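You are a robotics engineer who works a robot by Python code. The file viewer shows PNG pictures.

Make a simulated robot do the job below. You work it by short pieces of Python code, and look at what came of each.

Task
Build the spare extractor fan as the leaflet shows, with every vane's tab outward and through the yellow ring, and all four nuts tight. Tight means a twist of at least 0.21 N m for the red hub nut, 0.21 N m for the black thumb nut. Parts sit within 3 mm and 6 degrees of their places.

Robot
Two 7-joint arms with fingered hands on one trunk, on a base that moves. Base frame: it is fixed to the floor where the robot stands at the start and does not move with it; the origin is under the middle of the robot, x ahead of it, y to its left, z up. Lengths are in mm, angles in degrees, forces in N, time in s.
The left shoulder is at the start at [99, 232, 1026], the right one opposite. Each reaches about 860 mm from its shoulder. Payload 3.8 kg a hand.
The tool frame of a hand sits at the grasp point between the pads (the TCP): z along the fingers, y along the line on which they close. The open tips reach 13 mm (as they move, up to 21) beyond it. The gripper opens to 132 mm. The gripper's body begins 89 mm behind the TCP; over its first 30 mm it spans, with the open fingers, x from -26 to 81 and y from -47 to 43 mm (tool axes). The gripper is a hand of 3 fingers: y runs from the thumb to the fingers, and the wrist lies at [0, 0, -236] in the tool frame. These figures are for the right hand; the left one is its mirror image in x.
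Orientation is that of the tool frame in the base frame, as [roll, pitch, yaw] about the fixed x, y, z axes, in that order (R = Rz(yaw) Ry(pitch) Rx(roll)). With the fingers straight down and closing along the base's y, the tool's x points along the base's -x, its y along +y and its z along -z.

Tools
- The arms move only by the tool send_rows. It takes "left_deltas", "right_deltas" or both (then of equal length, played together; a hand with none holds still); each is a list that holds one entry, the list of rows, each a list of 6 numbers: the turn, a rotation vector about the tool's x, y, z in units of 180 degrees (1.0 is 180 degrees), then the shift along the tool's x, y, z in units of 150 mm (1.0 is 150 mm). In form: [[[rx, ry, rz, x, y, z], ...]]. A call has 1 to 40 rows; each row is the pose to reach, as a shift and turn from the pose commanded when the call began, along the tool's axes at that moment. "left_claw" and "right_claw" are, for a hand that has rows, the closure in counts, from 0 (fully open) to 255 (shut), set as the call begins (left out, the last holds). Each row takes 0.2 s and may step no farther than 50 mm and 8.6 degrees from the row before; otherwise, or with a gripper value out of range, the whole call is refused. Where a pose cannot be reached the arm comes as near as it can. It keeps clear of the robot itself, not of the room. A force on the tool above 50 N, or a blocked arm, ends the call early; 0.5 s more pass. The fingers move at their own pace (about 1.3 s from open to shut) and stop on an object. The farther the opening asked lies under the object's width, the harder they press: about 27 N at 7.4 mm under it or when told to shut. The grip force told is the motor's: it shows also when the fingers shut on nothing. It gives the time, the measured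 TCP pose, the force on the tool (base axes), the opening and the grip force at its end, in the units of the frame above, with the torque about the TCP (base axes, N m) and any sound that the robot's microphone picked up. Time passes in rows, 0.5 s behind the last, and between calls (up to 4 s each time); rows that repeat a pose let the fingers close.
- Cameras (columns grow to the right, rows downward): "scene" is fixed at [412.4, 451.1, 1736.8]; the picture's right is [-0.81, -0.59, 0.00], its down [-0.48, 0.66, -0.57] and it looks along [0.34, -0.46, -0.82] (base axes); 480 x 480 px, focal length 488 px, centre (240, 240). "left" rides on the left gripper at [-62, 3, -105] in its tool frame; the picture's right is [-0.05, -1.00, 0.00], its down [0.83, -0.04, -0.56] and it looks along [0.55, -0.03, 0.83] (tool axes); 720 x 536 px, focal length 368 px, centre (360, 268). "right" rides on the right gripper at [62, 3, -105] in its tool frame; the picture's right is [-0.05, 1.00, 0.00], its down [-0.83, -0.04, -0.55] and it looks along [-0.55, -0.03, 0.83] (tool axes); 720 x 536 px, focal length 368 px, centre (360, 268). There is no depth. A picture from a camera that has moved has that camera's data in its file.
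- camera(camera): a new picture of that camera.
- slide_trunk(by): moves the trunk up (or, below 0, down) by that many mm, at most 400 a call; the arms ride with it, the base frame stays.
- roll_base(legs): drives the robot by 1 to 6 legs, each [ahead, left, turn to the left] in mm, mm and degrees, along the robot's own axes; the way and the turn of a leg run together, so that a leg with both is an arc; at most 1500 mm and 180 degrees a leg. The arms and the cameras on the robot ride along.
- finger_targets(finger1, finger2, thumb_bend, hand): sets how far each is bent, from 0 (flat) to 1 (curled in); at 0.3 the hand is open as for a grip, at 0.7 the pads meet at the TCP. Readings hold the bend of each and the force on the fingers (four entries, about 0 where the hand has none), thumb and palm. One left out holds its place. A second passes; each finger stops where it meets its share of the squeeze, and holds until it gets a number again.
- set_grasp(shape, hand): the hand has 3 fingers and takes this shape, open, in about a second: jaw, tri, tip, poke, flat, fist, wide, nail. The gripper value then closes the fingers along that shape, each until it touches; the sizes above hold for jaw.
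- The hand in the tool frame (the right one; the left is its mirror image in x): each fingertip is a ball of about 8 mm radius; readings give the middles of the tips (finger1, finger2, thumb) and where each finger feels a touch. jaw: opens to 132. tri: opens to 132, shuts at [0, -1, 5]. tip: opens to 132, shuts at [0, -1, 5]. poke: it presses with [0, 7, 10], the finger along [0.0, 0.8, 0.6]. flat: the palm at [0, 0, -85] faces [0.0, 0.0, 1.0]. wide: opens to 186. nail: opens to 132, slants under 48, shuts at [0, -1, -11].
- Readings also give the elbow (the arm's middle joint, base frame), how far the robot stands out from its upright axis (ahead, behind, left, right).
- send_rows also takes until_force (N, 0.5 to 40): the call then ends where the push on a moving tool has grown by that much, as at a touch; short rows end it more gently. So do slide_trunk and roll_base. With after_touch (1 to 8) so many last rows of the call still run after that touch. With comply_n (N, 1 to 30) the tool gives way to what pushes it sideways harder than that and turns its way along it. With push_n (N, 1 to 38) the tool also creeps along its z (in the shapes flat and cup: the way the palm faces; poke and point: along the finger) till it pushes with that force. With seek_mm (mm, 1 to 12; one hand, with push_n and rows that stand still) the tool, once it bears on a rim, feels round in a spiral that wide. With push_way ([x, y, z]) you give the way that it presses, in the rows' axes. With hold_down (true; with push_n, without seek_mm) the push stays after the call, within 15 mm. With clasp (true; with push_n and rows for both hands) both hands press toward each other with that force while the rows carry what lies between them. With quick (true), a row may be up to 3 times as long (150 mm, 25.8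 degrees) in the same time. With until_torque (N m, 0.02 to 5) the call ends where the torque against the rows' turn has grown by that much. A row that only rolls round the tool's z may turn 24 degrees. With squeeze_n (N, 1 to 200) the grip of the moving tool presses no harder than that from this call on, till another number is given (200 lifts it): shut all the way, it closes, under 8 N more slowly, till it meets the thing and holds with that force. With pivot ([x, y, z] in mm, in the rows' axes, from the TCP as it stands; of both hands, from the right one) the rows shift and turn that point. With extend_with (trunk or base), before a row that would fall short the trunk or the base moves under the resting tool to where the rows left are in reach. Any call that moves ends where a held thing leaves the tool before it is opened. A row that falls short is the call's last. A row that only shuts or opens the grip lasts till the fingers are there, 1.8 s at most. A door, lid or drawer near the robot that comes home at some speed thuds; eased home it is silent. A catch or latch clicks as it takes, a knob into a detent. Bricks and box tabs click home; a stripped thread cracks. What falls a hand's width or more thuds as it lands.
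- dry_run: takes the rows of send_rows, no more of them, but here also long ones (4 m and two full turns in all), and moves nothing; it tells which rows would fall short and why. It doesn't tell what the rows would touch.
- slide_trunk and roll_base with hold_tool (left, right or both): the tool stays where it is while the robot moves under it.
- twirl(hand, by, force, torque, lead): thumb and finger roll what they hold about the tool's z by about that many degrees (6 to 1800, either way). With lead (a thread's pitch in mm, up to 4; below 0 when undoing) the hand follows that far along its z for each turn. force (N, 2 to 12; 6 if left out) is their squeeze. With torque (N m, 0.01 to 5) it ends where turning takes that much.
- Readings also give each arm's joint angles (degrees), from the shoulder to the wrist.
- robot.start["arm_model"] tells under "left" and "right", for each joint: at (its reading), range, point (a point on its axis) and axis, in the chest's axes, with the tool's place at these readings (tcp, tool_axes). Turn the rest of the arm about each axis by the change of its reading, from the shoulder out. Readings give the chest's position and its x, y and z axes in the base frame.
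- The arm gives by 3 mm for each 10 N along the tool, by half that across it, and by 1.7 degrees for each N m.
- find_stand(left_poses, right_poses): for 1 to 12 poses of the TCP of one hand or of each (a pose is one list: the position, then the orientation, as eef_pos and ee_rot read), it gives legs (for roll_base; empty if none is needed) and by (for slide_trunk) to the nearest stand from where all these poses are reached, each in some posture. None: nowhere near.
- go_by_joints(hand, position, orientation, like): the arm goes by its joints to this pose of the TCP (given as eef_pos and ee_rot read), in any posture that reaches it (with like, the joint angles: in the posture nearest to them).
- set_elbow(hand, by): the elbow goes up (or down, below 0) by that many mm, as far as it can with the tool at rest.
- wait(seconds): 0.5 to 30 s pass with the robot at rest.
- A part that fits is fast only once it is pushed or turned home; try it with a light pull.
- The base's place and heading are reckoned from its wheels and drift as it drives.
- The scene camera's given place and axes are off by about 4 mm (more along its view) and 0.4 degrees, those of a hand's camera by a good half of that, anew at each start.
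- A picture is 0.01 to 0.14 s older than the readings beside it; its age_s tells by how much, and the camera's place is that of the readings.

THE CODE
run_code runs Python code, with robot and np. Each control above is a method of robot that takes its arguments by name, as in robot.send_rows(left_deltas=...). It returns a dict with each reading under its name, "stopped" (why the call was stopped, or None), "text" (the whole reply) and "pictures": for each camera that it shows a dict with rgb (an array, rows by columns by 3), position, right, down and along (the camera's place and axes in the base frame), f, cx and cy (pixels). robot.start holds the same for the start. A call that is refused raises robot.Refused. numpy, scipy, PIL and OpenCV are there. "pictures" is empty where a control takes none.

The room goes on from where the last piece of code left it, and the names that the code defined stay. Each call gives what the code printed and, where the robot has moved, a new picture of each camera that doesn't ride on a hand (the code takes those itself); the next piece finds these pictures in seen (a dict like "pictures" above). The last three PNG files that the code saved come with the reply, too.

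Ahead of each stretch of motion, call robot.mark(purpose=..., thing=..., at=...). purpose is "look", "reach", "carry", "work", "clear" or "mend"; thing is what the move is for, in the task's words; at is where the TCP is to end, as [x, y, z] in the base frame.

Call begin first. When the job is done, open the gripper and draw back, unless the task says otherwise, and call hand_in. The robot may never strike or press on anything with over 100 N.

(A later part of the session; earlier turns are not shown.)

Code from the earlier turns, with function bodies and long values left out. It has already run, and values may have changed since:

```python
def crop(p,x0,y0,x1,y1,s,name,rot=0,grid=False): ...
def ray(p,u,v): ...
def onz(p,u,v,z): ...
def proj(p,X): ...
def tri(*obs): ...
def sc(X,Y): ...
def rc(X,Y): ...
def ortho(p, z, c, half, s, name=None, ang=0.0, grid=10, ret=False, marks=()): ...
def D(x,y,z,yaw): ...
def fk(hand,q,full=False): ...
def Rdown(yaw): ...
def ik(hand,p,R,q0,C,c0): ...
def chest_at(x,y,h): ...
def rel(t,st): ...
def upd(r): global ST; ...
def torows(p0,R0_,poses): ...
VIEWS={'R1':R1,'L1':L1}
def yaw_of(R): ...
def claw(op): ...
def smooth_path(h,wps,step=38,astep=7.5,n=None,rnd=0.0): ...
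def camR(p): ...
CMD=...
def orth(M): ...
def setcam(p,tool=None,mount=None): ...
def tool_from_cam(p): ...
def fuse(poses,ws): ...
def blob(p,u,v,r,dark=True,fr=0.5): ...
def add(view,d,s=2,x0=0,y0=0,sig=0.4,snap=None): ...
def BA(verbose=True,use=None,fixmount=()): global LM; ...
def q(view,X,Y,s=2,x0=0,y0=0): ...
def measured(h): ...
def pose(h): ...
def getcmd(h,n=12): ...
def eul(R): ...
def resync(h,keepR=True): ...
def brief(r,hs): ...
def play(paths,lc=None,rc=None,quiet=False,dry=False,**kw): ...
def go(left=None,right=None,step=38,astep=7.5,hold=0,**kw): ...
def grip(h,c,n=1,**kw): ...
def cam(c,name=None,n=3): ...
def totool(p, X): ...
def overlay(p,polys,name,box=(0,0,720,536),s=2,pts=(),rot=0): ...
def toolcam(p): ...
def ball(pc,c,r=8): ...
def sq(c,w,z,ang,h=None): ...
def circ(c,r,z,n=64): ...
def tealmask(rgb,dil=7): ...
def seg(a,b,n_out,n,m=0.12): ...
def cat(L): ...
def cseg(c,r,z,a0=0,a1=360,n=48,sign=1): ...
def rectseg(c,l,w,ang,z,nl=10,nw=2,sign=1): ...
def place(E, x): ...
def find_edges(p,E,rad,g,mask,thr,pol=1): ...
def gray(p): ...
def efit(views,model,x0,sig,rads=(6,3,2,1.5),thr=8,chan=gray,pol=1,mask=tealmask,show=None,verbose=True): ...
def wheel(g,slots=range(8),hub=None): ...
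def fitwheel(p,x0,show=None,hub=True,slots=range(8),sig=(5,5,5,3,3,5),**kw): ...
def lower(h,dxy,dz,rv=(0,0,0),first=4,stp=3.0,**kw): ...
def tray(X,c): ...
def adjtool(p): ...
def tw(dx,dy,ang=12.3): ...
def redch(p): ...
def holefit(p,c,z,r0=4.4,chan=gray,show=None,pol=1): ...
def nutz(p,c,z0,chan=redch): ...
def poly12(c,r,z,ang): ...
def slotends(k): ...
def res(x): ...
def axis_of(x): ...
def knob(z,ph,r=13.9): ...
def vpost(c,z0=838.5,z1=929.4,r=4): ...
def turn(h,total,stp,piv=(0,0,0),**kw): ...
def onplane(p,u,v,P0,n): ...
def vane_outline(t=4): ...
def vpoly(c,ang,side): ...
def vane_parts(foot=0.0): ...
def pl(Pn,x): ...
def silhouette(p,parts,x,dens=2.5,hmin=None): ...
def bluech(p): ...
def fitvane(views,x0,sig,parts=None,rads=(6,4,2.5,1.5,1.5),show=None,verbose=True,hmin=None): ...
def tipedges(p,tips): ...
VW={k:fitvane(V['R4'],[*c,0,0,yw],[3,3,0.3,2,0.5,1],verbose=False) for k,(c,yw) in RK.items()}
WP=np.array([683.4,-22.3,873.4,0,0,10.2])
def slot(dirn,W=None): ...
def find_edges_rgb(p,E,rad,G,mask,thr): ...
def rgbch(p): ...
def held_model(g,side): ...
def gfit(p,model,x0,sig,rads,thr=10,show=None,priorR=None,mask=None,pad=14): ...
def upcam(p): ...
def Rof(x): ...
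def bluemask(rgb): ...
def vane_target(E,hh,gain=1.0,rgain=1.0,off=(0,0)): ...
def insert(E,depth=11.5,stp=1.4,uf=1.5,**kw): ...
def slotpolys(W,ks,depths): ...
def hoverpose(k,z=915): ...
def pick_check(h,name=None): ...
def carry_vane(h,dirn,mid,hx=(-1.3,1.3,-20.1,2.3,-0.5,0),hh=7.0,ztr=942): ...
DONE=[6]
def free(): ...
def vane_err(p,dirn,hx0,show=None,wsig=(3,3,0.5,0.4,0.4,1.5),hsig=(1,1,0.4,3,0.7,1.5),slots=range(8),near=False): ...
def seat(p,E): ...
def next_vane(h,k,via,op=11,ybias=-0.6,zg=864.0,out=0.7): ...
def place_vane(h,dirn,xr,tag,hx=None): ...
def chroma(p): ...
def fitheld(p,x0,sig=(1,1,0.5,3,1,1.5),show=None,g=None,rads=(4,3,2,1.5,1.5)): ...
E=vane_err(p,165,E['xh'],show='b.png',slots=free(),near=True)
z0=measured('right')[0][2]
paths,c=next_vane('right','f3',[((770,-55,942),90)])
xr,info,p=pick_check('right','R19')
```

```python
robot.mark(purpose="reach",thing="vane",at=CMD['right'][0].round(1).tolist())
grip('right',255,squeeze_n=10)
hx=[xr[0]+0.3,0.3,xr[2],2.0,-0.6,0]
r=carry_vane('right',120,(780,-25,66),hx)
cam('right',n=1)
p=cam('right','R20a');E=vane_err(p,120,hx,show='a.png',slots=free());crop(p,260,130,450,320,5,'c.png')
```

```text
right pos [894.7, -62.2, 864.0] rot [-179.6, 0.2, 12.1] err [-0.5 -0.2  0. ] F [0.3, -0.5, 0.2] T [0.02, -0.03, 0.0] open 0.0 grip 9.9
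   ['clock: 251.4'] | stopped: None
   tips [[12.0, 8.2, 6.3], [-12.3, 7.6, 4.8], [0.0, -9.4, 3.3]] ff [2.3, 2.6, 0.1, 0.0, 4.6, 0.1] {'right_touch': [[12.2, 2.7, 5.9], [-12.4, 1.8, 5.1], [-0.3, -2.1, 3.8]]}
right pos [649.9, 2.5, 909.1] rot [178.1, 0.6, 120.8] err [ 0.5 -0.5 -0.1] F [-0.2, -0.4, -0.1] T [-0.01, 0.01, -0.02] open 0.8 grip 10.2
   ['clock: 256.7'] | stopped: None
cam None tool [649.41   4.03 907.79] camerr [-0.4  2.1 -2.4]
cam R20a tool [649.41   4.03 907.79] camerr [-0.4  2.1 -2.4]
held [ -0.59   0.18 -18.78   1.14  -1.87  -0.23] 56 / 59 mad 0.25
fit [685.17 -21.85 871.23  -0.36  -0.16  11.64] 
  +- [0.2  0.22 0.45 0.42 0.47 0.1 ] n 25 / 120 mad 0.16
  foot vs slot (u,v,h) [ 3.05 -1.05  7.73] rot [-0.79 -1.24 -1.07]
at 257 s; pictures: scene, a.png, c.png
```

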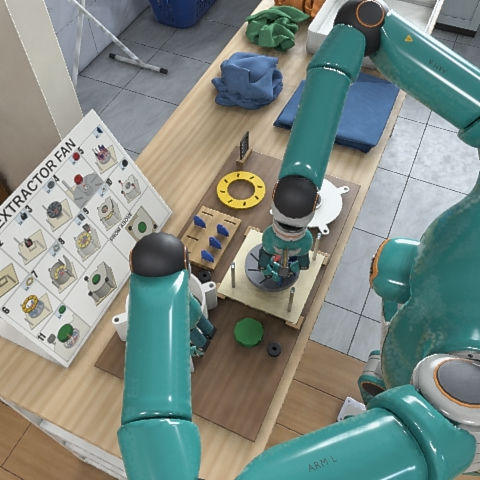

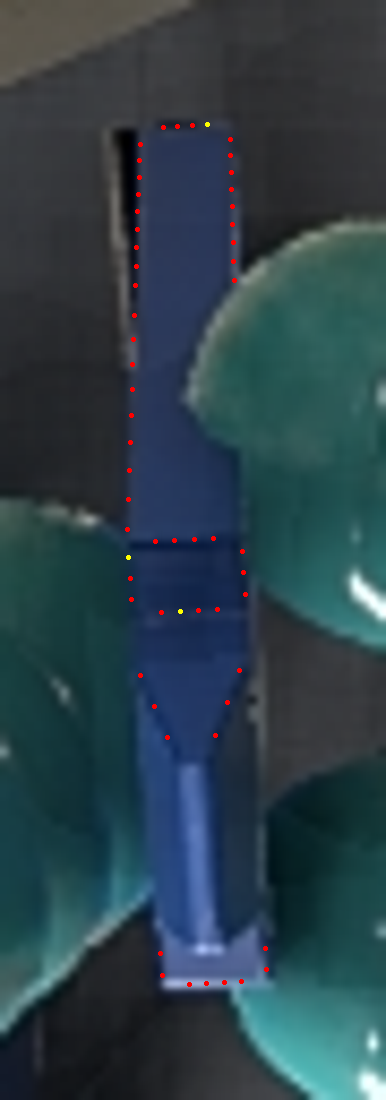

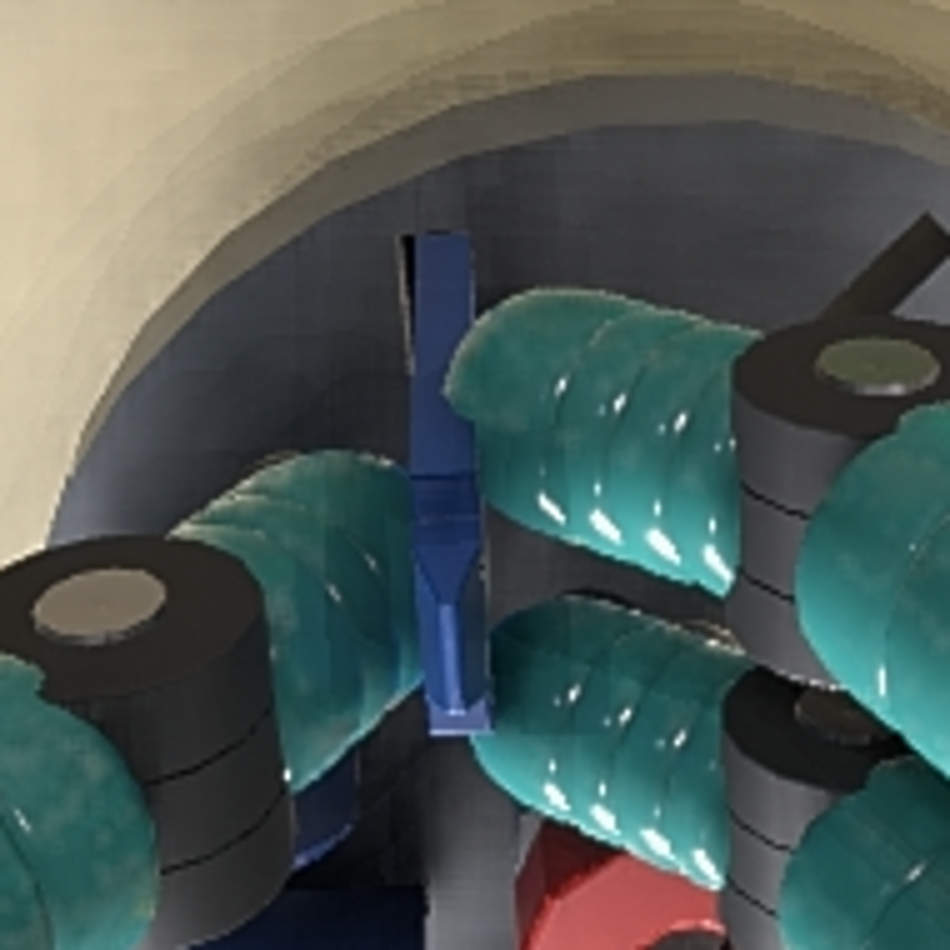

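```python
def finish_vane(h,dirn,E,tag,hh=3.0):
    go(**{h:[vane_target(E,hh)]},step=4,astep=1.5)
    p=cam(h,tag+'b');E=vane_err(p,dirn,E['xh'],show='b.png',slots=free(),near=True);crop(p,260,130,450,320,5,'a.png')
    if abs(E['d'][0])>0.9 or abs(E['d'][1])>0.8 or E['d'][2]<1.5: print('not aligned');return E,False
    z0=measured(h)[0][2];r=insert(E,depth=10);print('depth',z0-measured(h)[0][2]-E['d'][2])
    p=cam(h,tag+'c');crop(p,260,130,450,320,5,'c.png');seat(p,E)
    return E,True
E,ok=finish_vane('right',120,E,'R20',3.3)
```

```text
right pos [649.7, 1.1, 904.4] rot [178.8, 1.5, 121.9] err [-0.4  0.5 -0.4] F [0.4, -0.3, 0.1] T [0.04, 0.02, -0.03] open 0.8 grip 10.1
   ['clock: 257.6'] | stopped: None
cam R20b tool [650.14   1.23 904.46] camerr [ 0.3  1.4 -0.6]
held [ -0.59   0.14 -18.75   1.06  -1.84  -0.25] 56 / 59 mad 0.17
fit [684.8  -21.59 872.66  -0.11  -0.03  11.82] 
  +- [0.18 0.15 0.35 0.27 0.29 0.11] n 24 / 120 mad 0.16
  foot vs slot (u,v,h) [-0.61 -0.17  2.84] rot [-0.12 -0.16 -0.18]
right pos [649.5, 1.8, 894.9] rot [178.6, 1.6, 121.8] err [-0.3  0.6  0.6] F [0.2, 0.3, 0.6] T [-0.01, -0.01, -0.04] open 0.0 grip 10.0
   ['clock: 260.3', "stopped in row 11 (right hand): the force on the tool changed by as much as was asked; the commanded pose now lies on the row's line, as far along as the tool got"] | stopped: stopped in row 11 (right hand): the force on the tool changed by as much as was asked; the commanded pose now lies on the row's line, as far along as the tool got
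depth 6.663489640330226
cam R20c tool [650.1    1.98 894.34] camerr [ 1.1  1.8 -0.3]
  wheel [685.22 -21.68 872.83   0.02  -0.34  12.  ]  shoulder over wheel 29.994497233186507
at 261 s; pictures: scene, b.png, a.png, c.png
```

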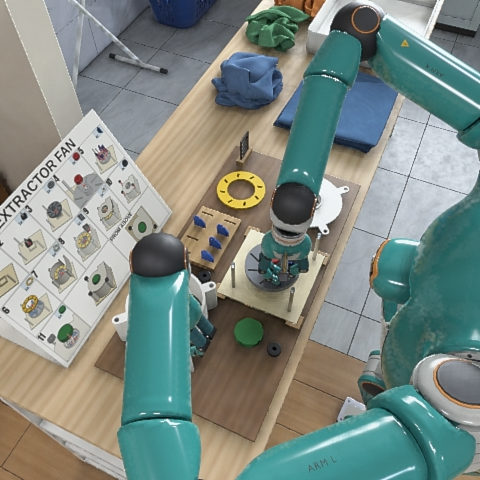

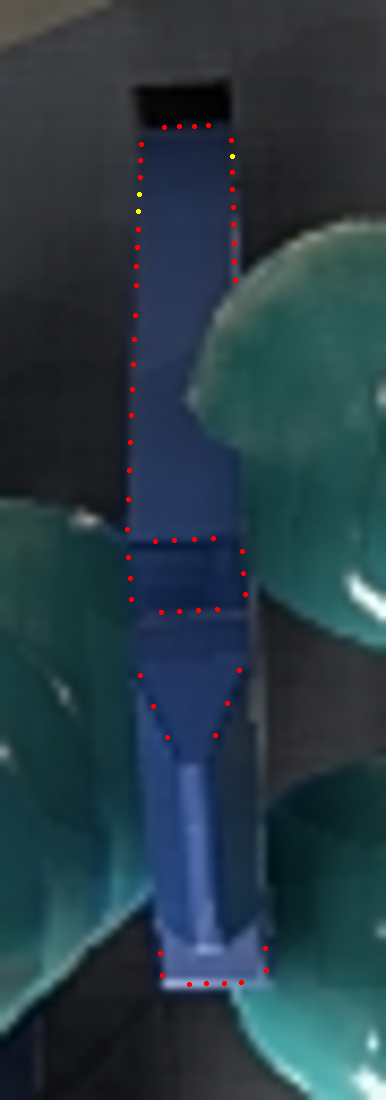

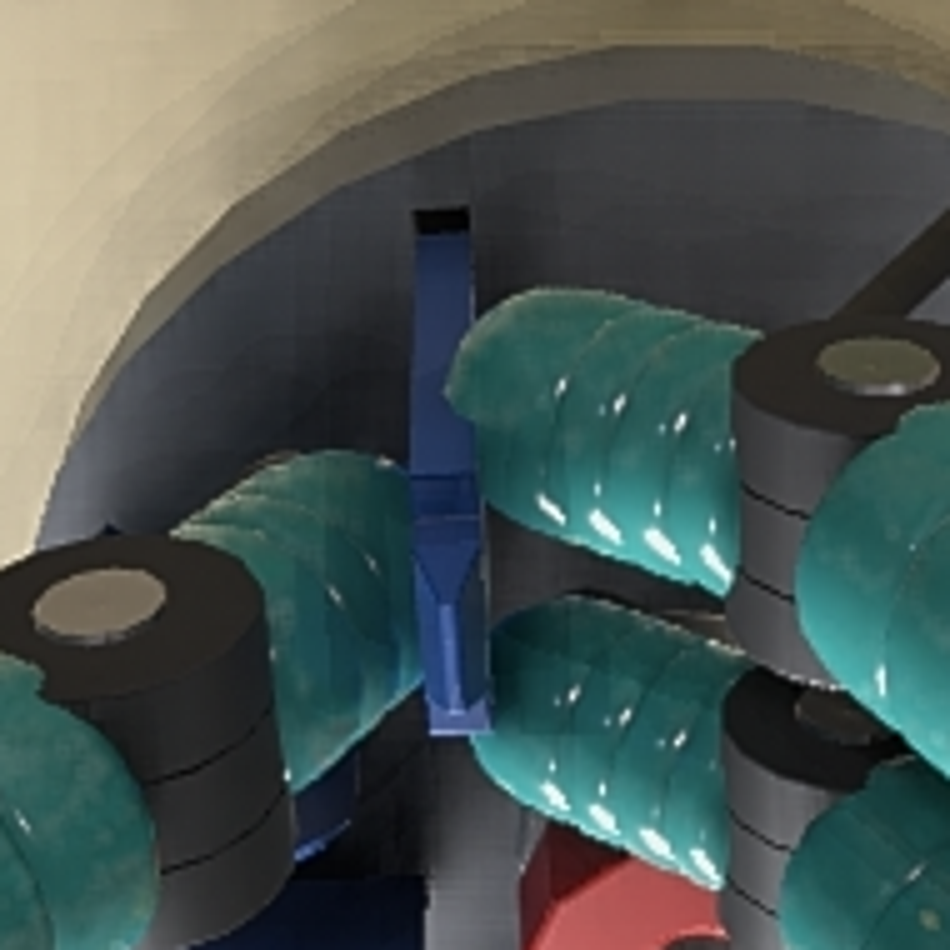

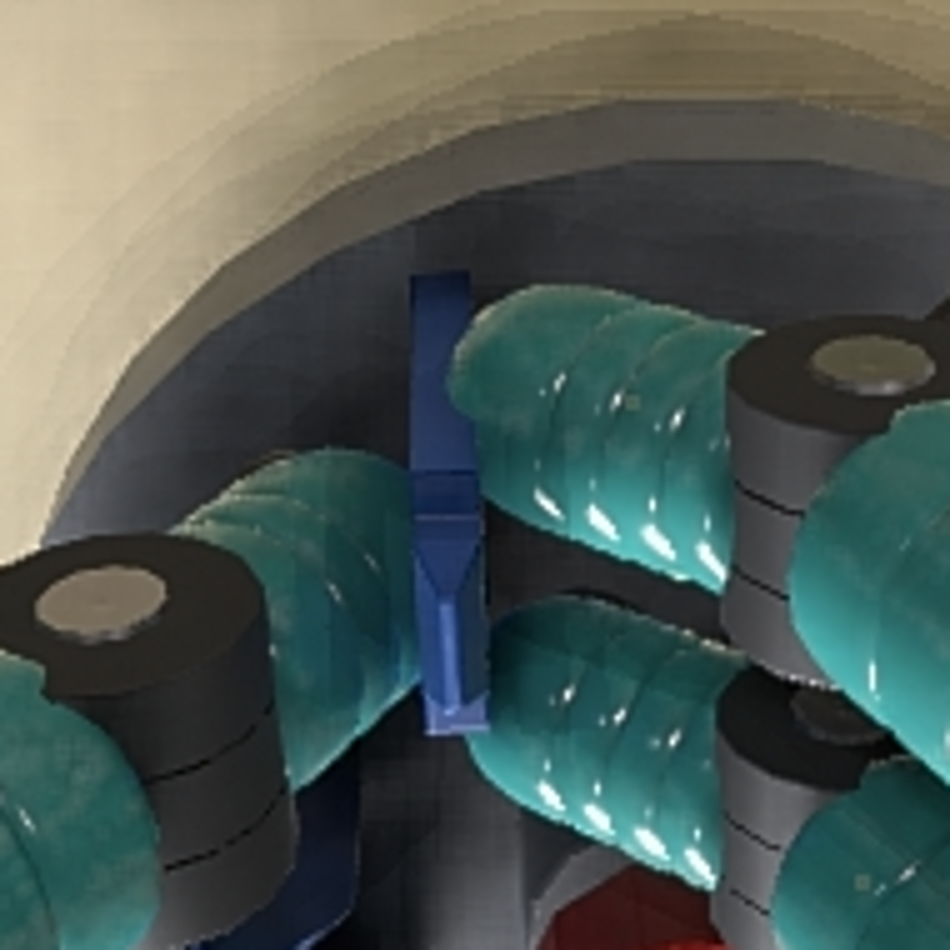

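```python
DONE.append(3);WP[:2]=[684.8,-21.4];WP[5]=11.7
robot.mark(purpose="clear",thing="vane",at=[650,2,934])
grip('right',claw(9))
paths,c=next_vane('right','f2',[((770,-10,942),66)],ybias=-1.0)
r=play(paths,rc=c)
xr,info,p=pick_check('right','R21');crop(p,200,100,520,400,3,'b.png')
if abs(xr[0]+0.8)<1.6 and abs(xr[1])<1.8 and abs(xr[2]+19.7)<1.6 and info['mad']<0.45:
    grip('right',255,squeeze_n=10)
    hx=[xr[0]+0.3,0.3,xr[2]+0.5,1.7,-1.0,0]
    r=carry_vane('right',75,(780,0,44),hx)
    cam('right',n=1)
    p=cam('right','R22a');E=vane_err(p,75,hx,show='a.png',slots=free());crop(p,260,130,450,320,5,'c.png')
```

```text
right pos [649.5, 1.8, 894.4] rot [178.8, 1.5, 121.7] err [-0.3  0.6  0.1] F [-0.2, 0.8, -0.9] T [0.04, 0.03, -0.02] open 7.0 grip 0.0
   ['clock: 261.6'] | stopped: None
   tips [[12.1, 12.6, 4.5], [-12.3, 11.8, 5.2], [-0.2, -13.2, 3.8]] ff [0.0, 0.0, 0.0, 0.1, 0.1, 0.0] {}
right pos [886.1, -25.3, 862.9] rot [179.9, 0.2, 12.0] err [-1.2 -0.3 -1.1] F [-1.0, 0.0, 0.0] T [0.02, 0.03, 0.04] open 9.3 grip 0.1
   ['clock: 266.3'] | stopped: None
cam R21 tool [887.14 -24.05 861.57] camerr [ 0.6  1.9 -3.4]
  in rack [ -1.5   -0.25 -19.55   0.    -0.19   0.36] 58 0.31
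right pos [886.3, -25.4, 863.4] rot [179.9, 0.2, 12.0] err [-1.  -0.4 -0.6] F [0.4, -0.2, -0.1] T [0.04, -0.02, -0.01] open 0.0 grip 10.2
   ['clock: 267.2'] | stopped: None
   tips [[12.2, 7.4, 5.0], [-11.3, 8.8, 3.9], [0.1, -7.6, 3.9]] ff [3.8, 3.7, 0.0, 0.0, 7.3, 0.0] {'right_touch': [[10.6, 1.8, 4.9], [-11.8, 2.3, 5.5], [0.2, -1.5, 3.9]]}
right pos [676.8, 20.2, 908.9] rot [178.5, 0.8, 76.8] err [ 0.2 -0.1  0.1] F [0.9, -0.4, -0.1] T [-0.02, 0.01, 0.02] open 0.0 grip 10.0
   ['clock: 271.3'] | stopped: None
cam None tool [676.93  20.57 908.07] camerr [ 0.8  0.8 -2.1]
cam R22a tool [676.93  20.57 908.07] camerr [ 0.8  0.8 -2.1]
held [ -0.82   0.14 -18.47   3.72  -0.75   0.85] 59 / 59 mad 0.24
fit [684.94 -21.86 872.34  -0.09   0.02  11.8 ] 
  +- [0.22 0.25 0.45 0.4  0.34 0.25] n 16 / 96 mad 0.09
  foot vs slot (u,v,h) [1.18 0.18 7.04] rot [2.14 0.14 0.79]
at 271 s; pictures: scene, b.png, a.png, c.png
```

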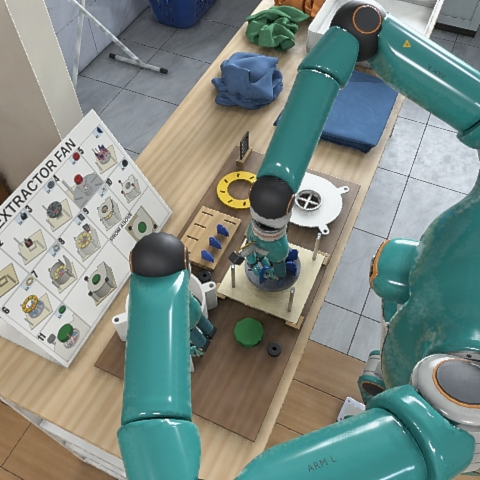

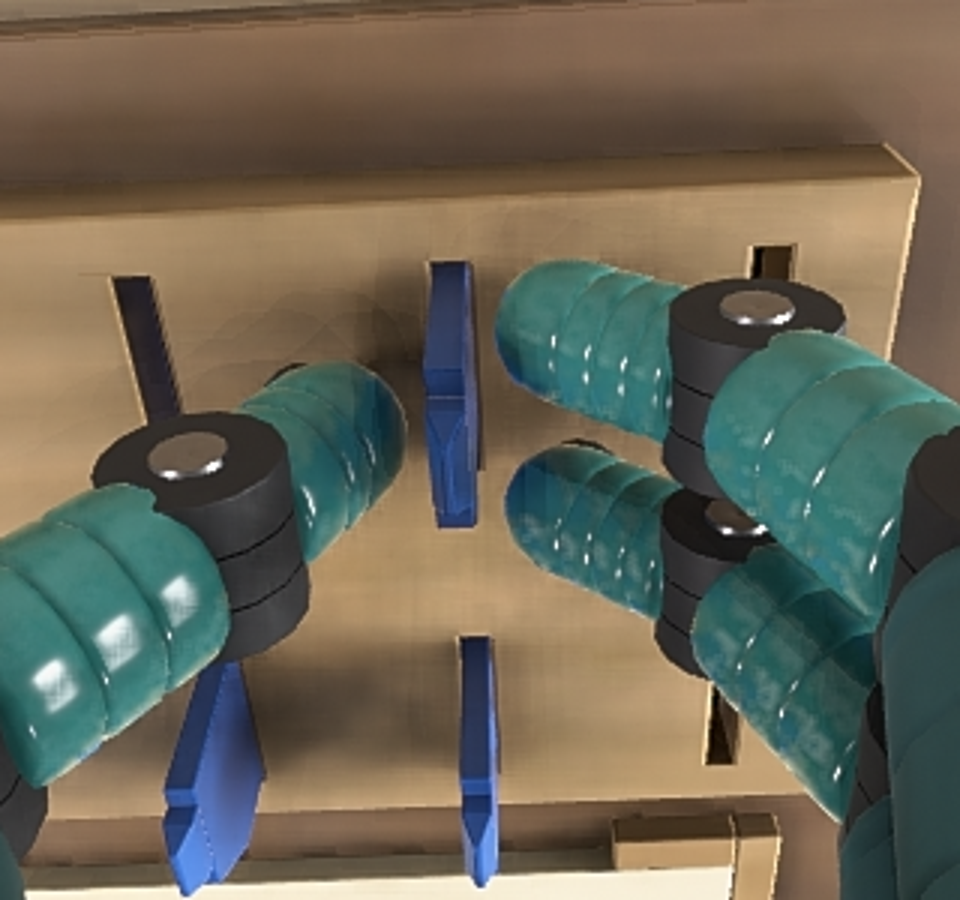

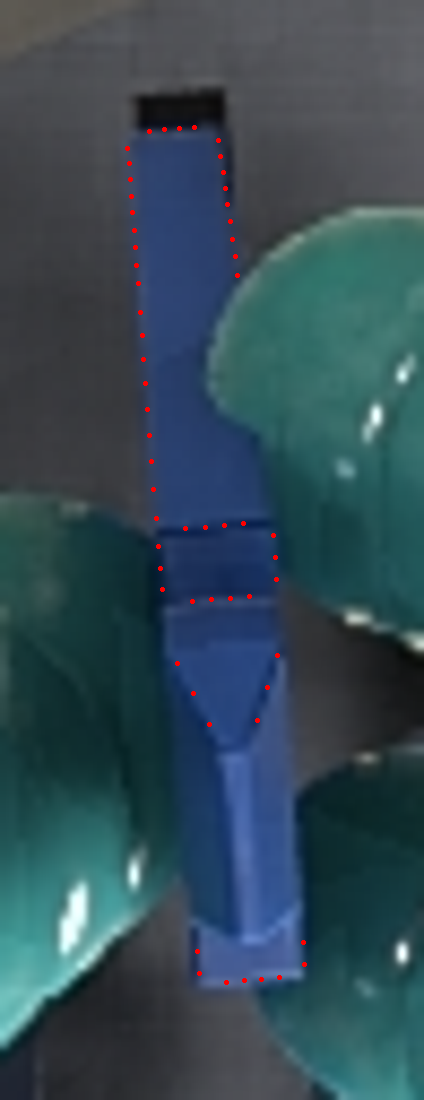

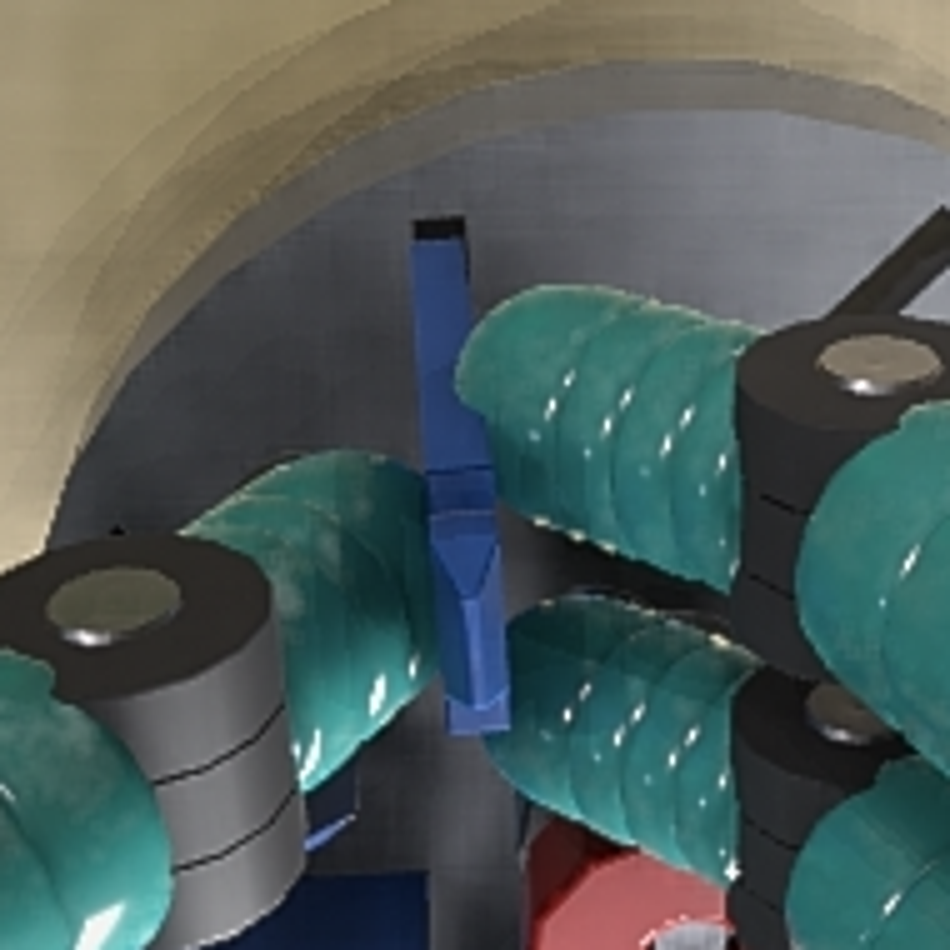

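```python
E,ok=finish_vane('right',75,E,'R22',3.1)
```

```text
right pos [675.5, 19.9, 905.6] rot [176.4, 0.7, 76.2] err [0.1 0.6 0.7] F [-0.2, -0.1, 0.8] T [0.0, 0.0, 0.02] open 0.0 grip 10.4
   ['clock: 272.6'] | stopped: None
cam R22b tool [676.11  20.12 904.99] camerr [ 1.8  1.8 -0.2]
held [ -0.74   0.17 -18.44   2.97  -0.79   1.37] 58 / 59 mad 0.26
fit [685.31 -21.59 872.6    0.    -0.08  11.67] 
  +- [0.18 0.25 0.42 0.36 0.33 0.21] n 16 / 96 mad 0.09
  foot vs slot (u,v,h) [0.32 0.11 3.69] rot [-0.7  -0.01  0.78]
right pos [675.9, 18.4, 894.7] rot [177.1, 0.8, 75.1] err [ 0.5 -0.5  0.5] F [-0.6, 0.7, 0.8] T [0.0, 0.01, -0.02] open 0.0 grip 10.2
   ['clock: 275.3', "stopped in row 11 (right hand): the force on the tool changed by as much as was asked; the commanded pose now lies on the row's line, as far along as the tool got"] | stopped: stopped in row 11 (right hand): the force on the tool changed by as much as was asked; the commanded pose now lies on the row's line, as far along as the tool got
depth 7.20501198566319
cam R22c tool [675.76  19.62 893.84] camerr [ 0.6  2.2 -1.3]
  wheel [685.27 -22.18 872.51   0.75   0.36  12.8 ]  shoulder over wheel 30.11164856091216
at 275 s; pictures: scene, b.png, a.png, c.png
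```

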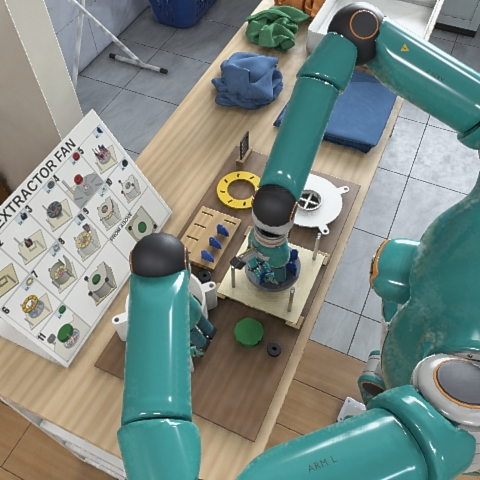

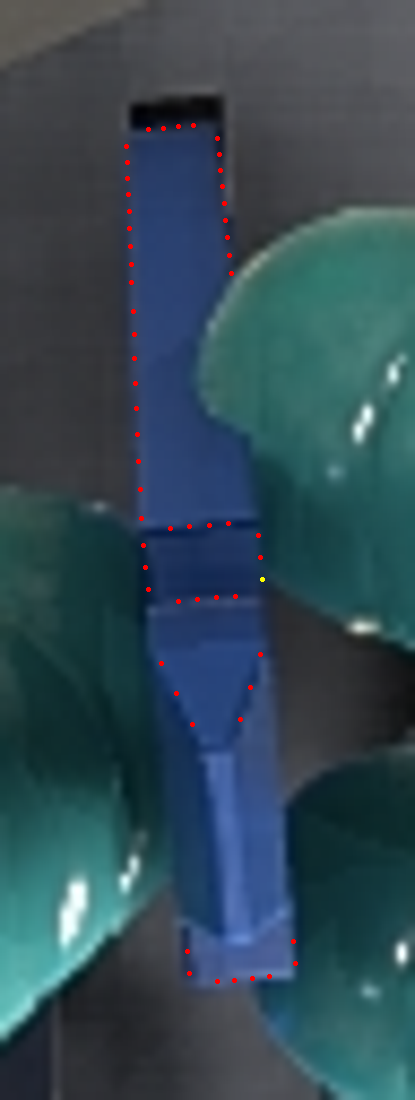

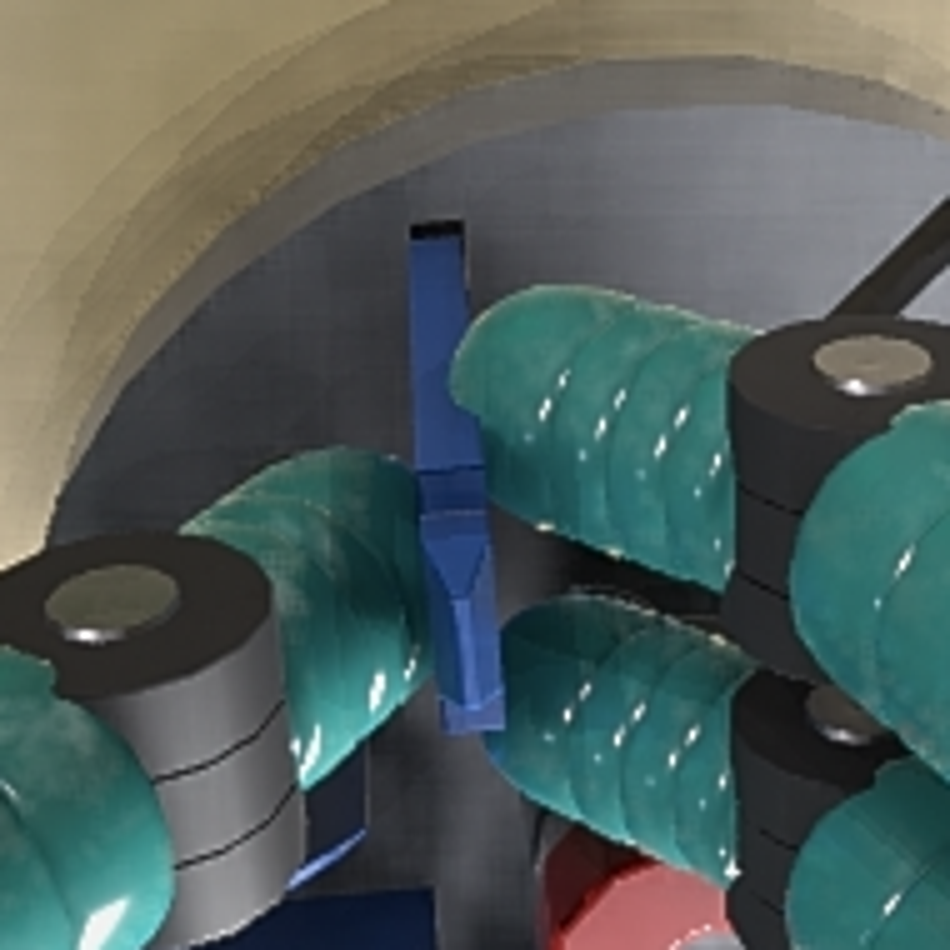

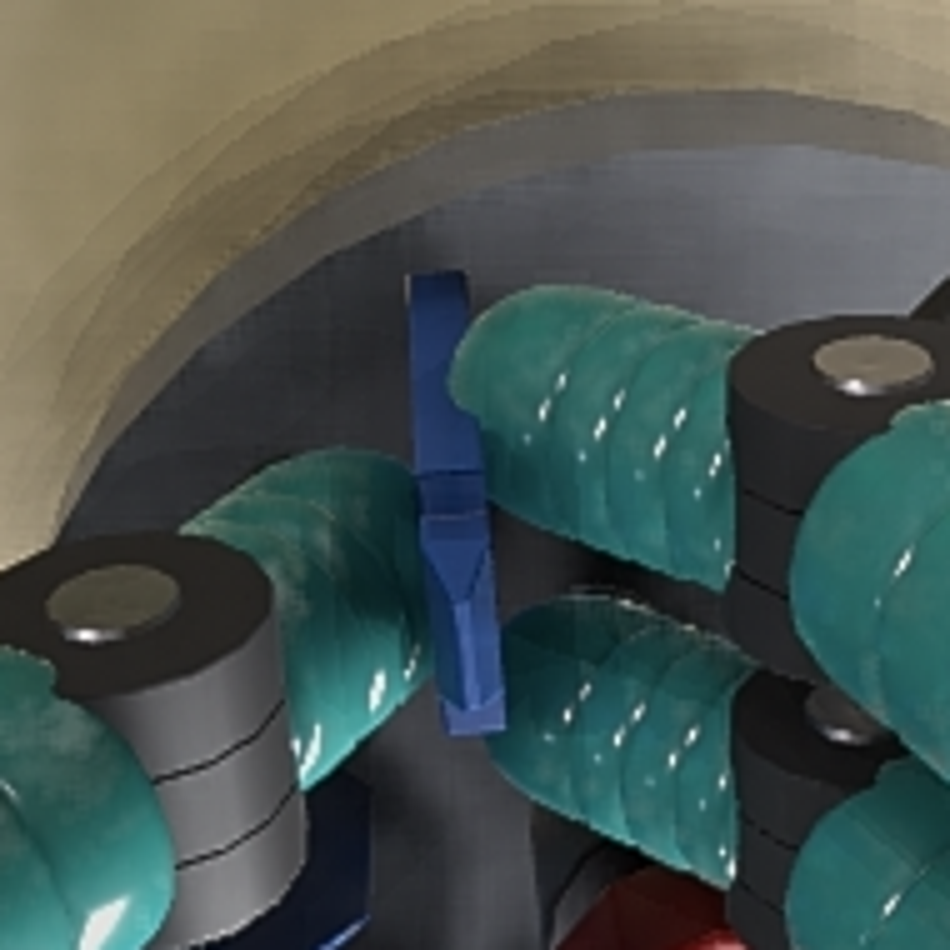

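```python
DONE.append(2);WP[:2]=[685.0,-21.7];WP[5]=11.9
robot.mark(purpose="clear",thing="vane",at=[676,19,934])
r=grip('right',claw(9));print(r['right_joints'] if 'right_joints' in r else [k for k in r])
paths,c=next_vane('right','n2',[((760,-5,942),42)],ybias=-1.0,out=0.4)
r=play(paths,rc=c)
xr,info,p=pick_check('right','R23');crop(p,200,100,520,400,3,'b.png')
if abs(xr[0]+0.8)<1.6 and abs(xr[1])<1.8 and abs(xr[2]+19.7)<1.6 and info['mad']<0.45:
    grip('right',255,squeeze_n=10)
    hx=[xr[0]+0.3,0.3,xr[2]+0.5,2.0,-1.0,0]
    r=carry_vane('right',30,(770,-10,22),hx)
    cam('right',n=1)
    p=cam('right','R24a');E=vane_err(p,30,hx,show='a.png',slots=free());crop(p,200,100,520,400,3,'c.png')
    print([l for l in r['text'].split('\n') if 'joint' in l])
```

```text
right pos [676.0, 18.4, 894.6] rot [177.1, 0.8, 75.1] err [ 0.6 -0.5  0.4] F [-0.1, 0.3, -0.2] T [-0.01, 0.0, 0.01] open 8.2 grip 0.2
   ['clock: 276.3'] | stopped: None
   tips [[12.5, 13.5, 4.6], [-12.8, 12.7, 4.8], [0.4, -13.0, 4.1]] ff [0.0, 0.1, 0.1, 0.0, 0.0, 0.0] {}
['stopped', 'text', 'clock', 'left_eef_pos', 'left_ee_rot', 'left_wrist_force', 'left_mean force', 'left_torque', 'left_opening', 'left_finger_force', 'left_shape', 'left_bend', 'left_finger forces', 'left_fingertips', 'left_joint angles', 'left_elbow', 'right_eef_pos', 'right_ee_rot', 'right_wrist_force', 'right_mean force', 'right_torque', 'right_opening', 'right_finger_force', 'right_shape', 'right_bend', 'right_finger forces', 'right_fingertips', 'right_joint angles', 'right_elbow', "right joints allow a turn about the tool's z of", 'trunk travel left (down, up)', 'robot x, y, heading', 'stands out', 'chest position', 'chest axes', 'pictures']
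right pos [830.7, -37.3, 863.6] rot [-180.0, 0.0, 12.0] err [ 0.4  0.  -0.4] F [0.4, 0.3, -0.3] T [-0.03, -0.03, -0.02] open 9.9 grip 0.0
   ['clock: 280.1'] | stopped: None
cam R23 tool [831.68 -35.95 863.63] camerr [ 2.   2.3 -0.3]
  in rack [ -0.64   0.02 -19.7    0.17  -0.75   0.16] 54 0.22
right pos [830.9, -37.2, 863.7] rot [-180.0, 0.0, 12.0] err [ 0.6  0.1 -0.3] F [0.2, -0.5, 0.5] T [0.01, -0.01, -0.01] open 0.1 grip 9.8
   ['clock: 281.0'] | stopped: None
   tips [[12.4, 8.6, 5.2], [-11.9, 8.2, 4.5], [0.1, -8.3, 4.4]] ff [3.5, 3.6, 0.0, 0.0, 7.1, 0.0] {'right_touch': [[11.8, 1.8, 5.1], [-9.8, 3.1, 5.2], [0.2, -1.8, 3.3]]}
right pos [705.8, 11.6, 909.4] rot [178.3, 1.1, 31.7] err [-2.  -1.7  0.4] F [-0.8, 0.4, -0.4] T [0.01, 0.02, -0.03] open 0.0 grip 9.9
   ['clock: 284.0'] | stopped: None
cam None tool [707.23  13.19 908.63] camerr [-0.1  0.9 -1.3]
cam R24a tool [707.23  13.19 908.63] camerr [-0.1  0.9 -1.3]
held [ -0.62   0.21 -18.75   2.94  -1.25  -1.03] 58 / 59 mad 0.2
fit [684.18 -21.83 872.52   0.07   0.02  11.89] 
  +- [0.14 0.22 0.35 0.33 0.36 0.22] n 29 / 72 mad 0.13
  foot vs slot (u,v,h) [-0.03  0.05  7.05] rot [ 1.12 -0.15 -1.14]
['left_joint angles: [94.9, 76.8, -68.7, 113.6, -80.0, 89.6, 60.8]', 'right_joint angles: [128.0, 32.5, -111.4, 101.2, 113.5, -57.9, 149.3]', "right joints allow a turn about the tool's z of: [50.0, -320.0]"]
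at 284 s; pictures: scene, b.png, a.png, c.png
```

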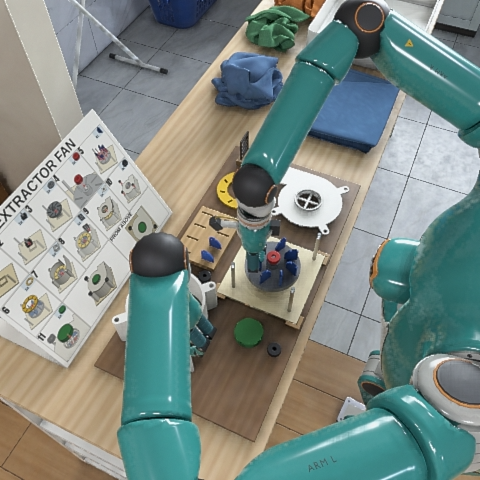

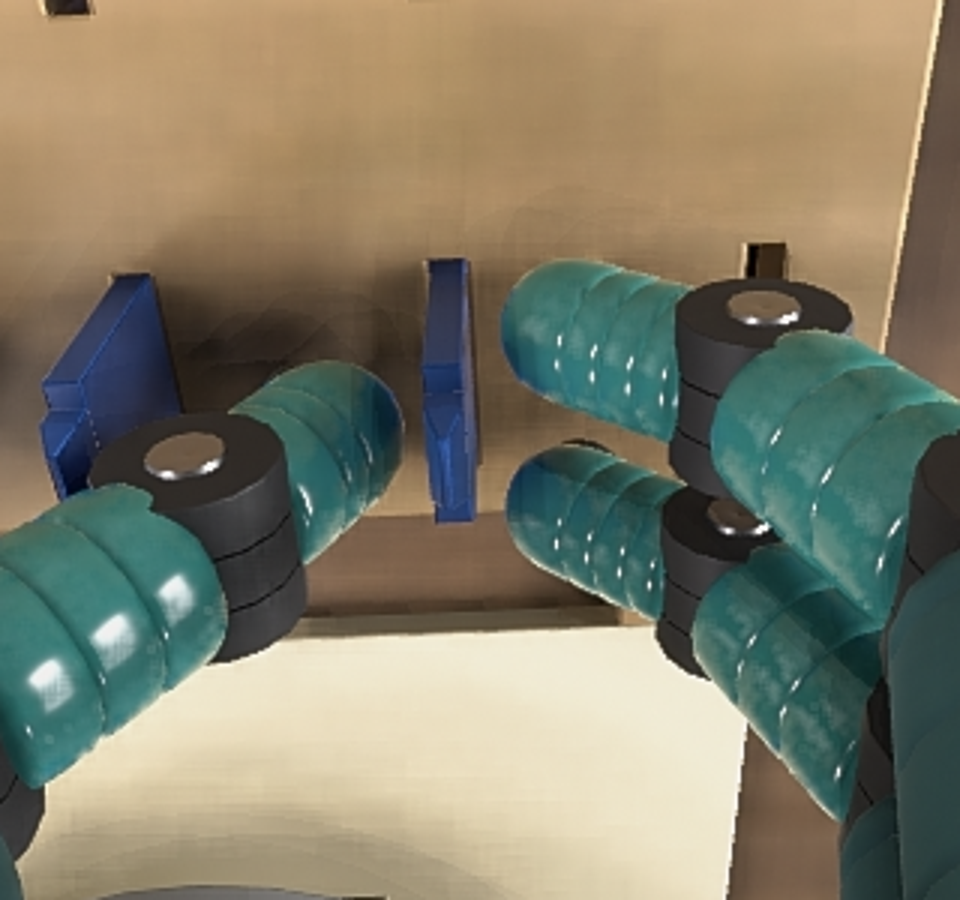

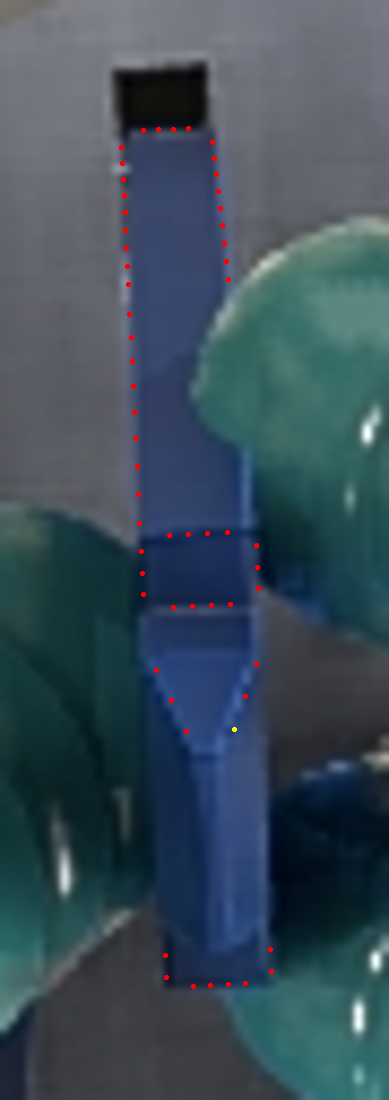

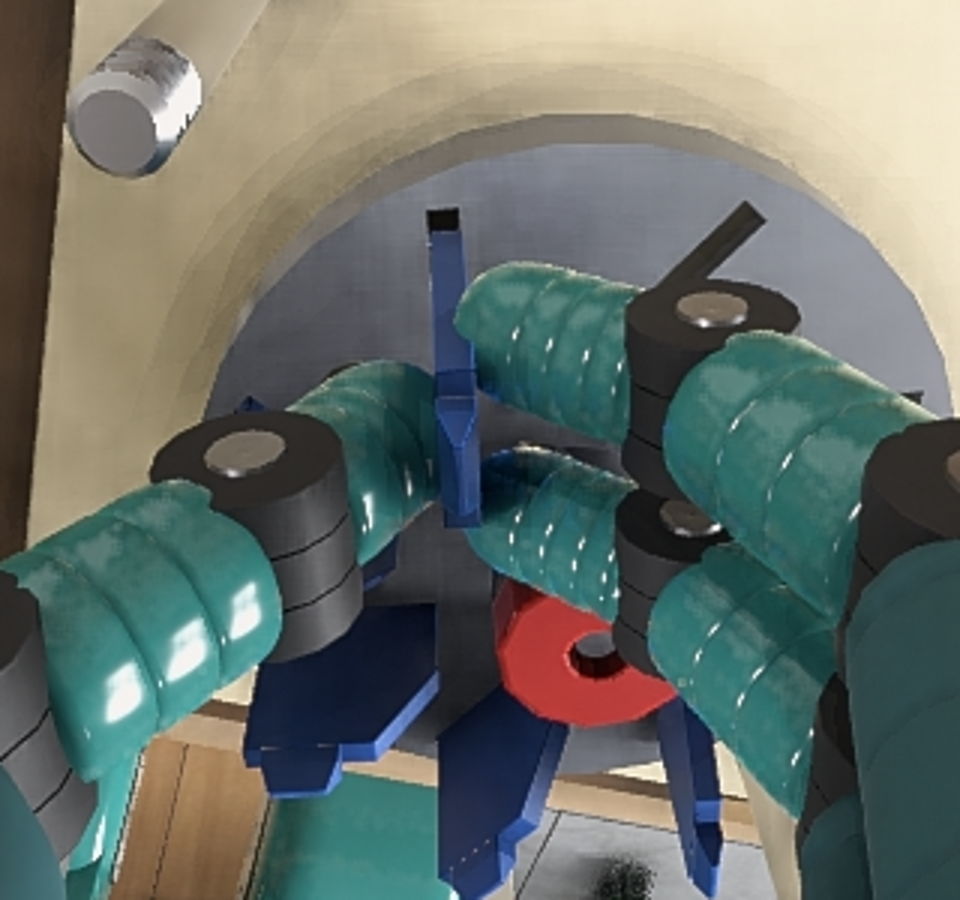

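```python
E,ok=finish_vane('right',30,E,'R24',3.1)
```

```text
right pos [707.2, 14.3, 904.7] rot [177.1, 1.1, 33.1] err [-0.4  0.5 -0.3] F [0.2, -0.5, 0.8] T [-0.03, 0.0, -0.02] open 0.0 grip 10.8
   ['clock: 284.9'] | stopped: None
cam R24b tool [707.88  14.8  904.57] camerr [ 1.1  2.3 -1. ]
held [ -0.6   -0.02 -18.7    2.37  -1.19  -0.66] 56 / 59 mad 0.37
fit [685.03 -21.48 873.21   0.01  -0.17  11.71] 
  +- [0.22 0.36 0.8  0.4  0.52 0.32] n 14 / 72 mad 0.08
  foot vs slot (u,v,h) [0.4  0.43 2.33] rot [-0.55 -0.03  0.71]
right pos [708.1, 13.6, 894.1] rot [177.7, 1.2, 32.6] err [ 0.5  0.6 -0.5] F [-0.8, 0.1, 0.8] T [0.04, 0.0, -0.06] open 0.0 grip 10.2
   ['clock: 287.6', "stopped in row 10 (right hand): the force on the tool changed by as much as was asked; the commanded pose now lies on the row's line, as far along as the tool got"] | stopped: stopped in row 10 (right hand): the force on the tool changed by as much as was asked; the commanded pose now lies on the row's line, as far along as the tool got
depth 8.268653338735362
cam R24c tool [708.08  13.98 894.4 ] camerr [ 1.   2.2 -0.2]
  wheel [684.52 -21.07 873.05   1.08   0.2   11.12]  shoulder over wheel 29.881191122419068
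at 288 s; pictures: scene, b.png, a.png, c.png
```

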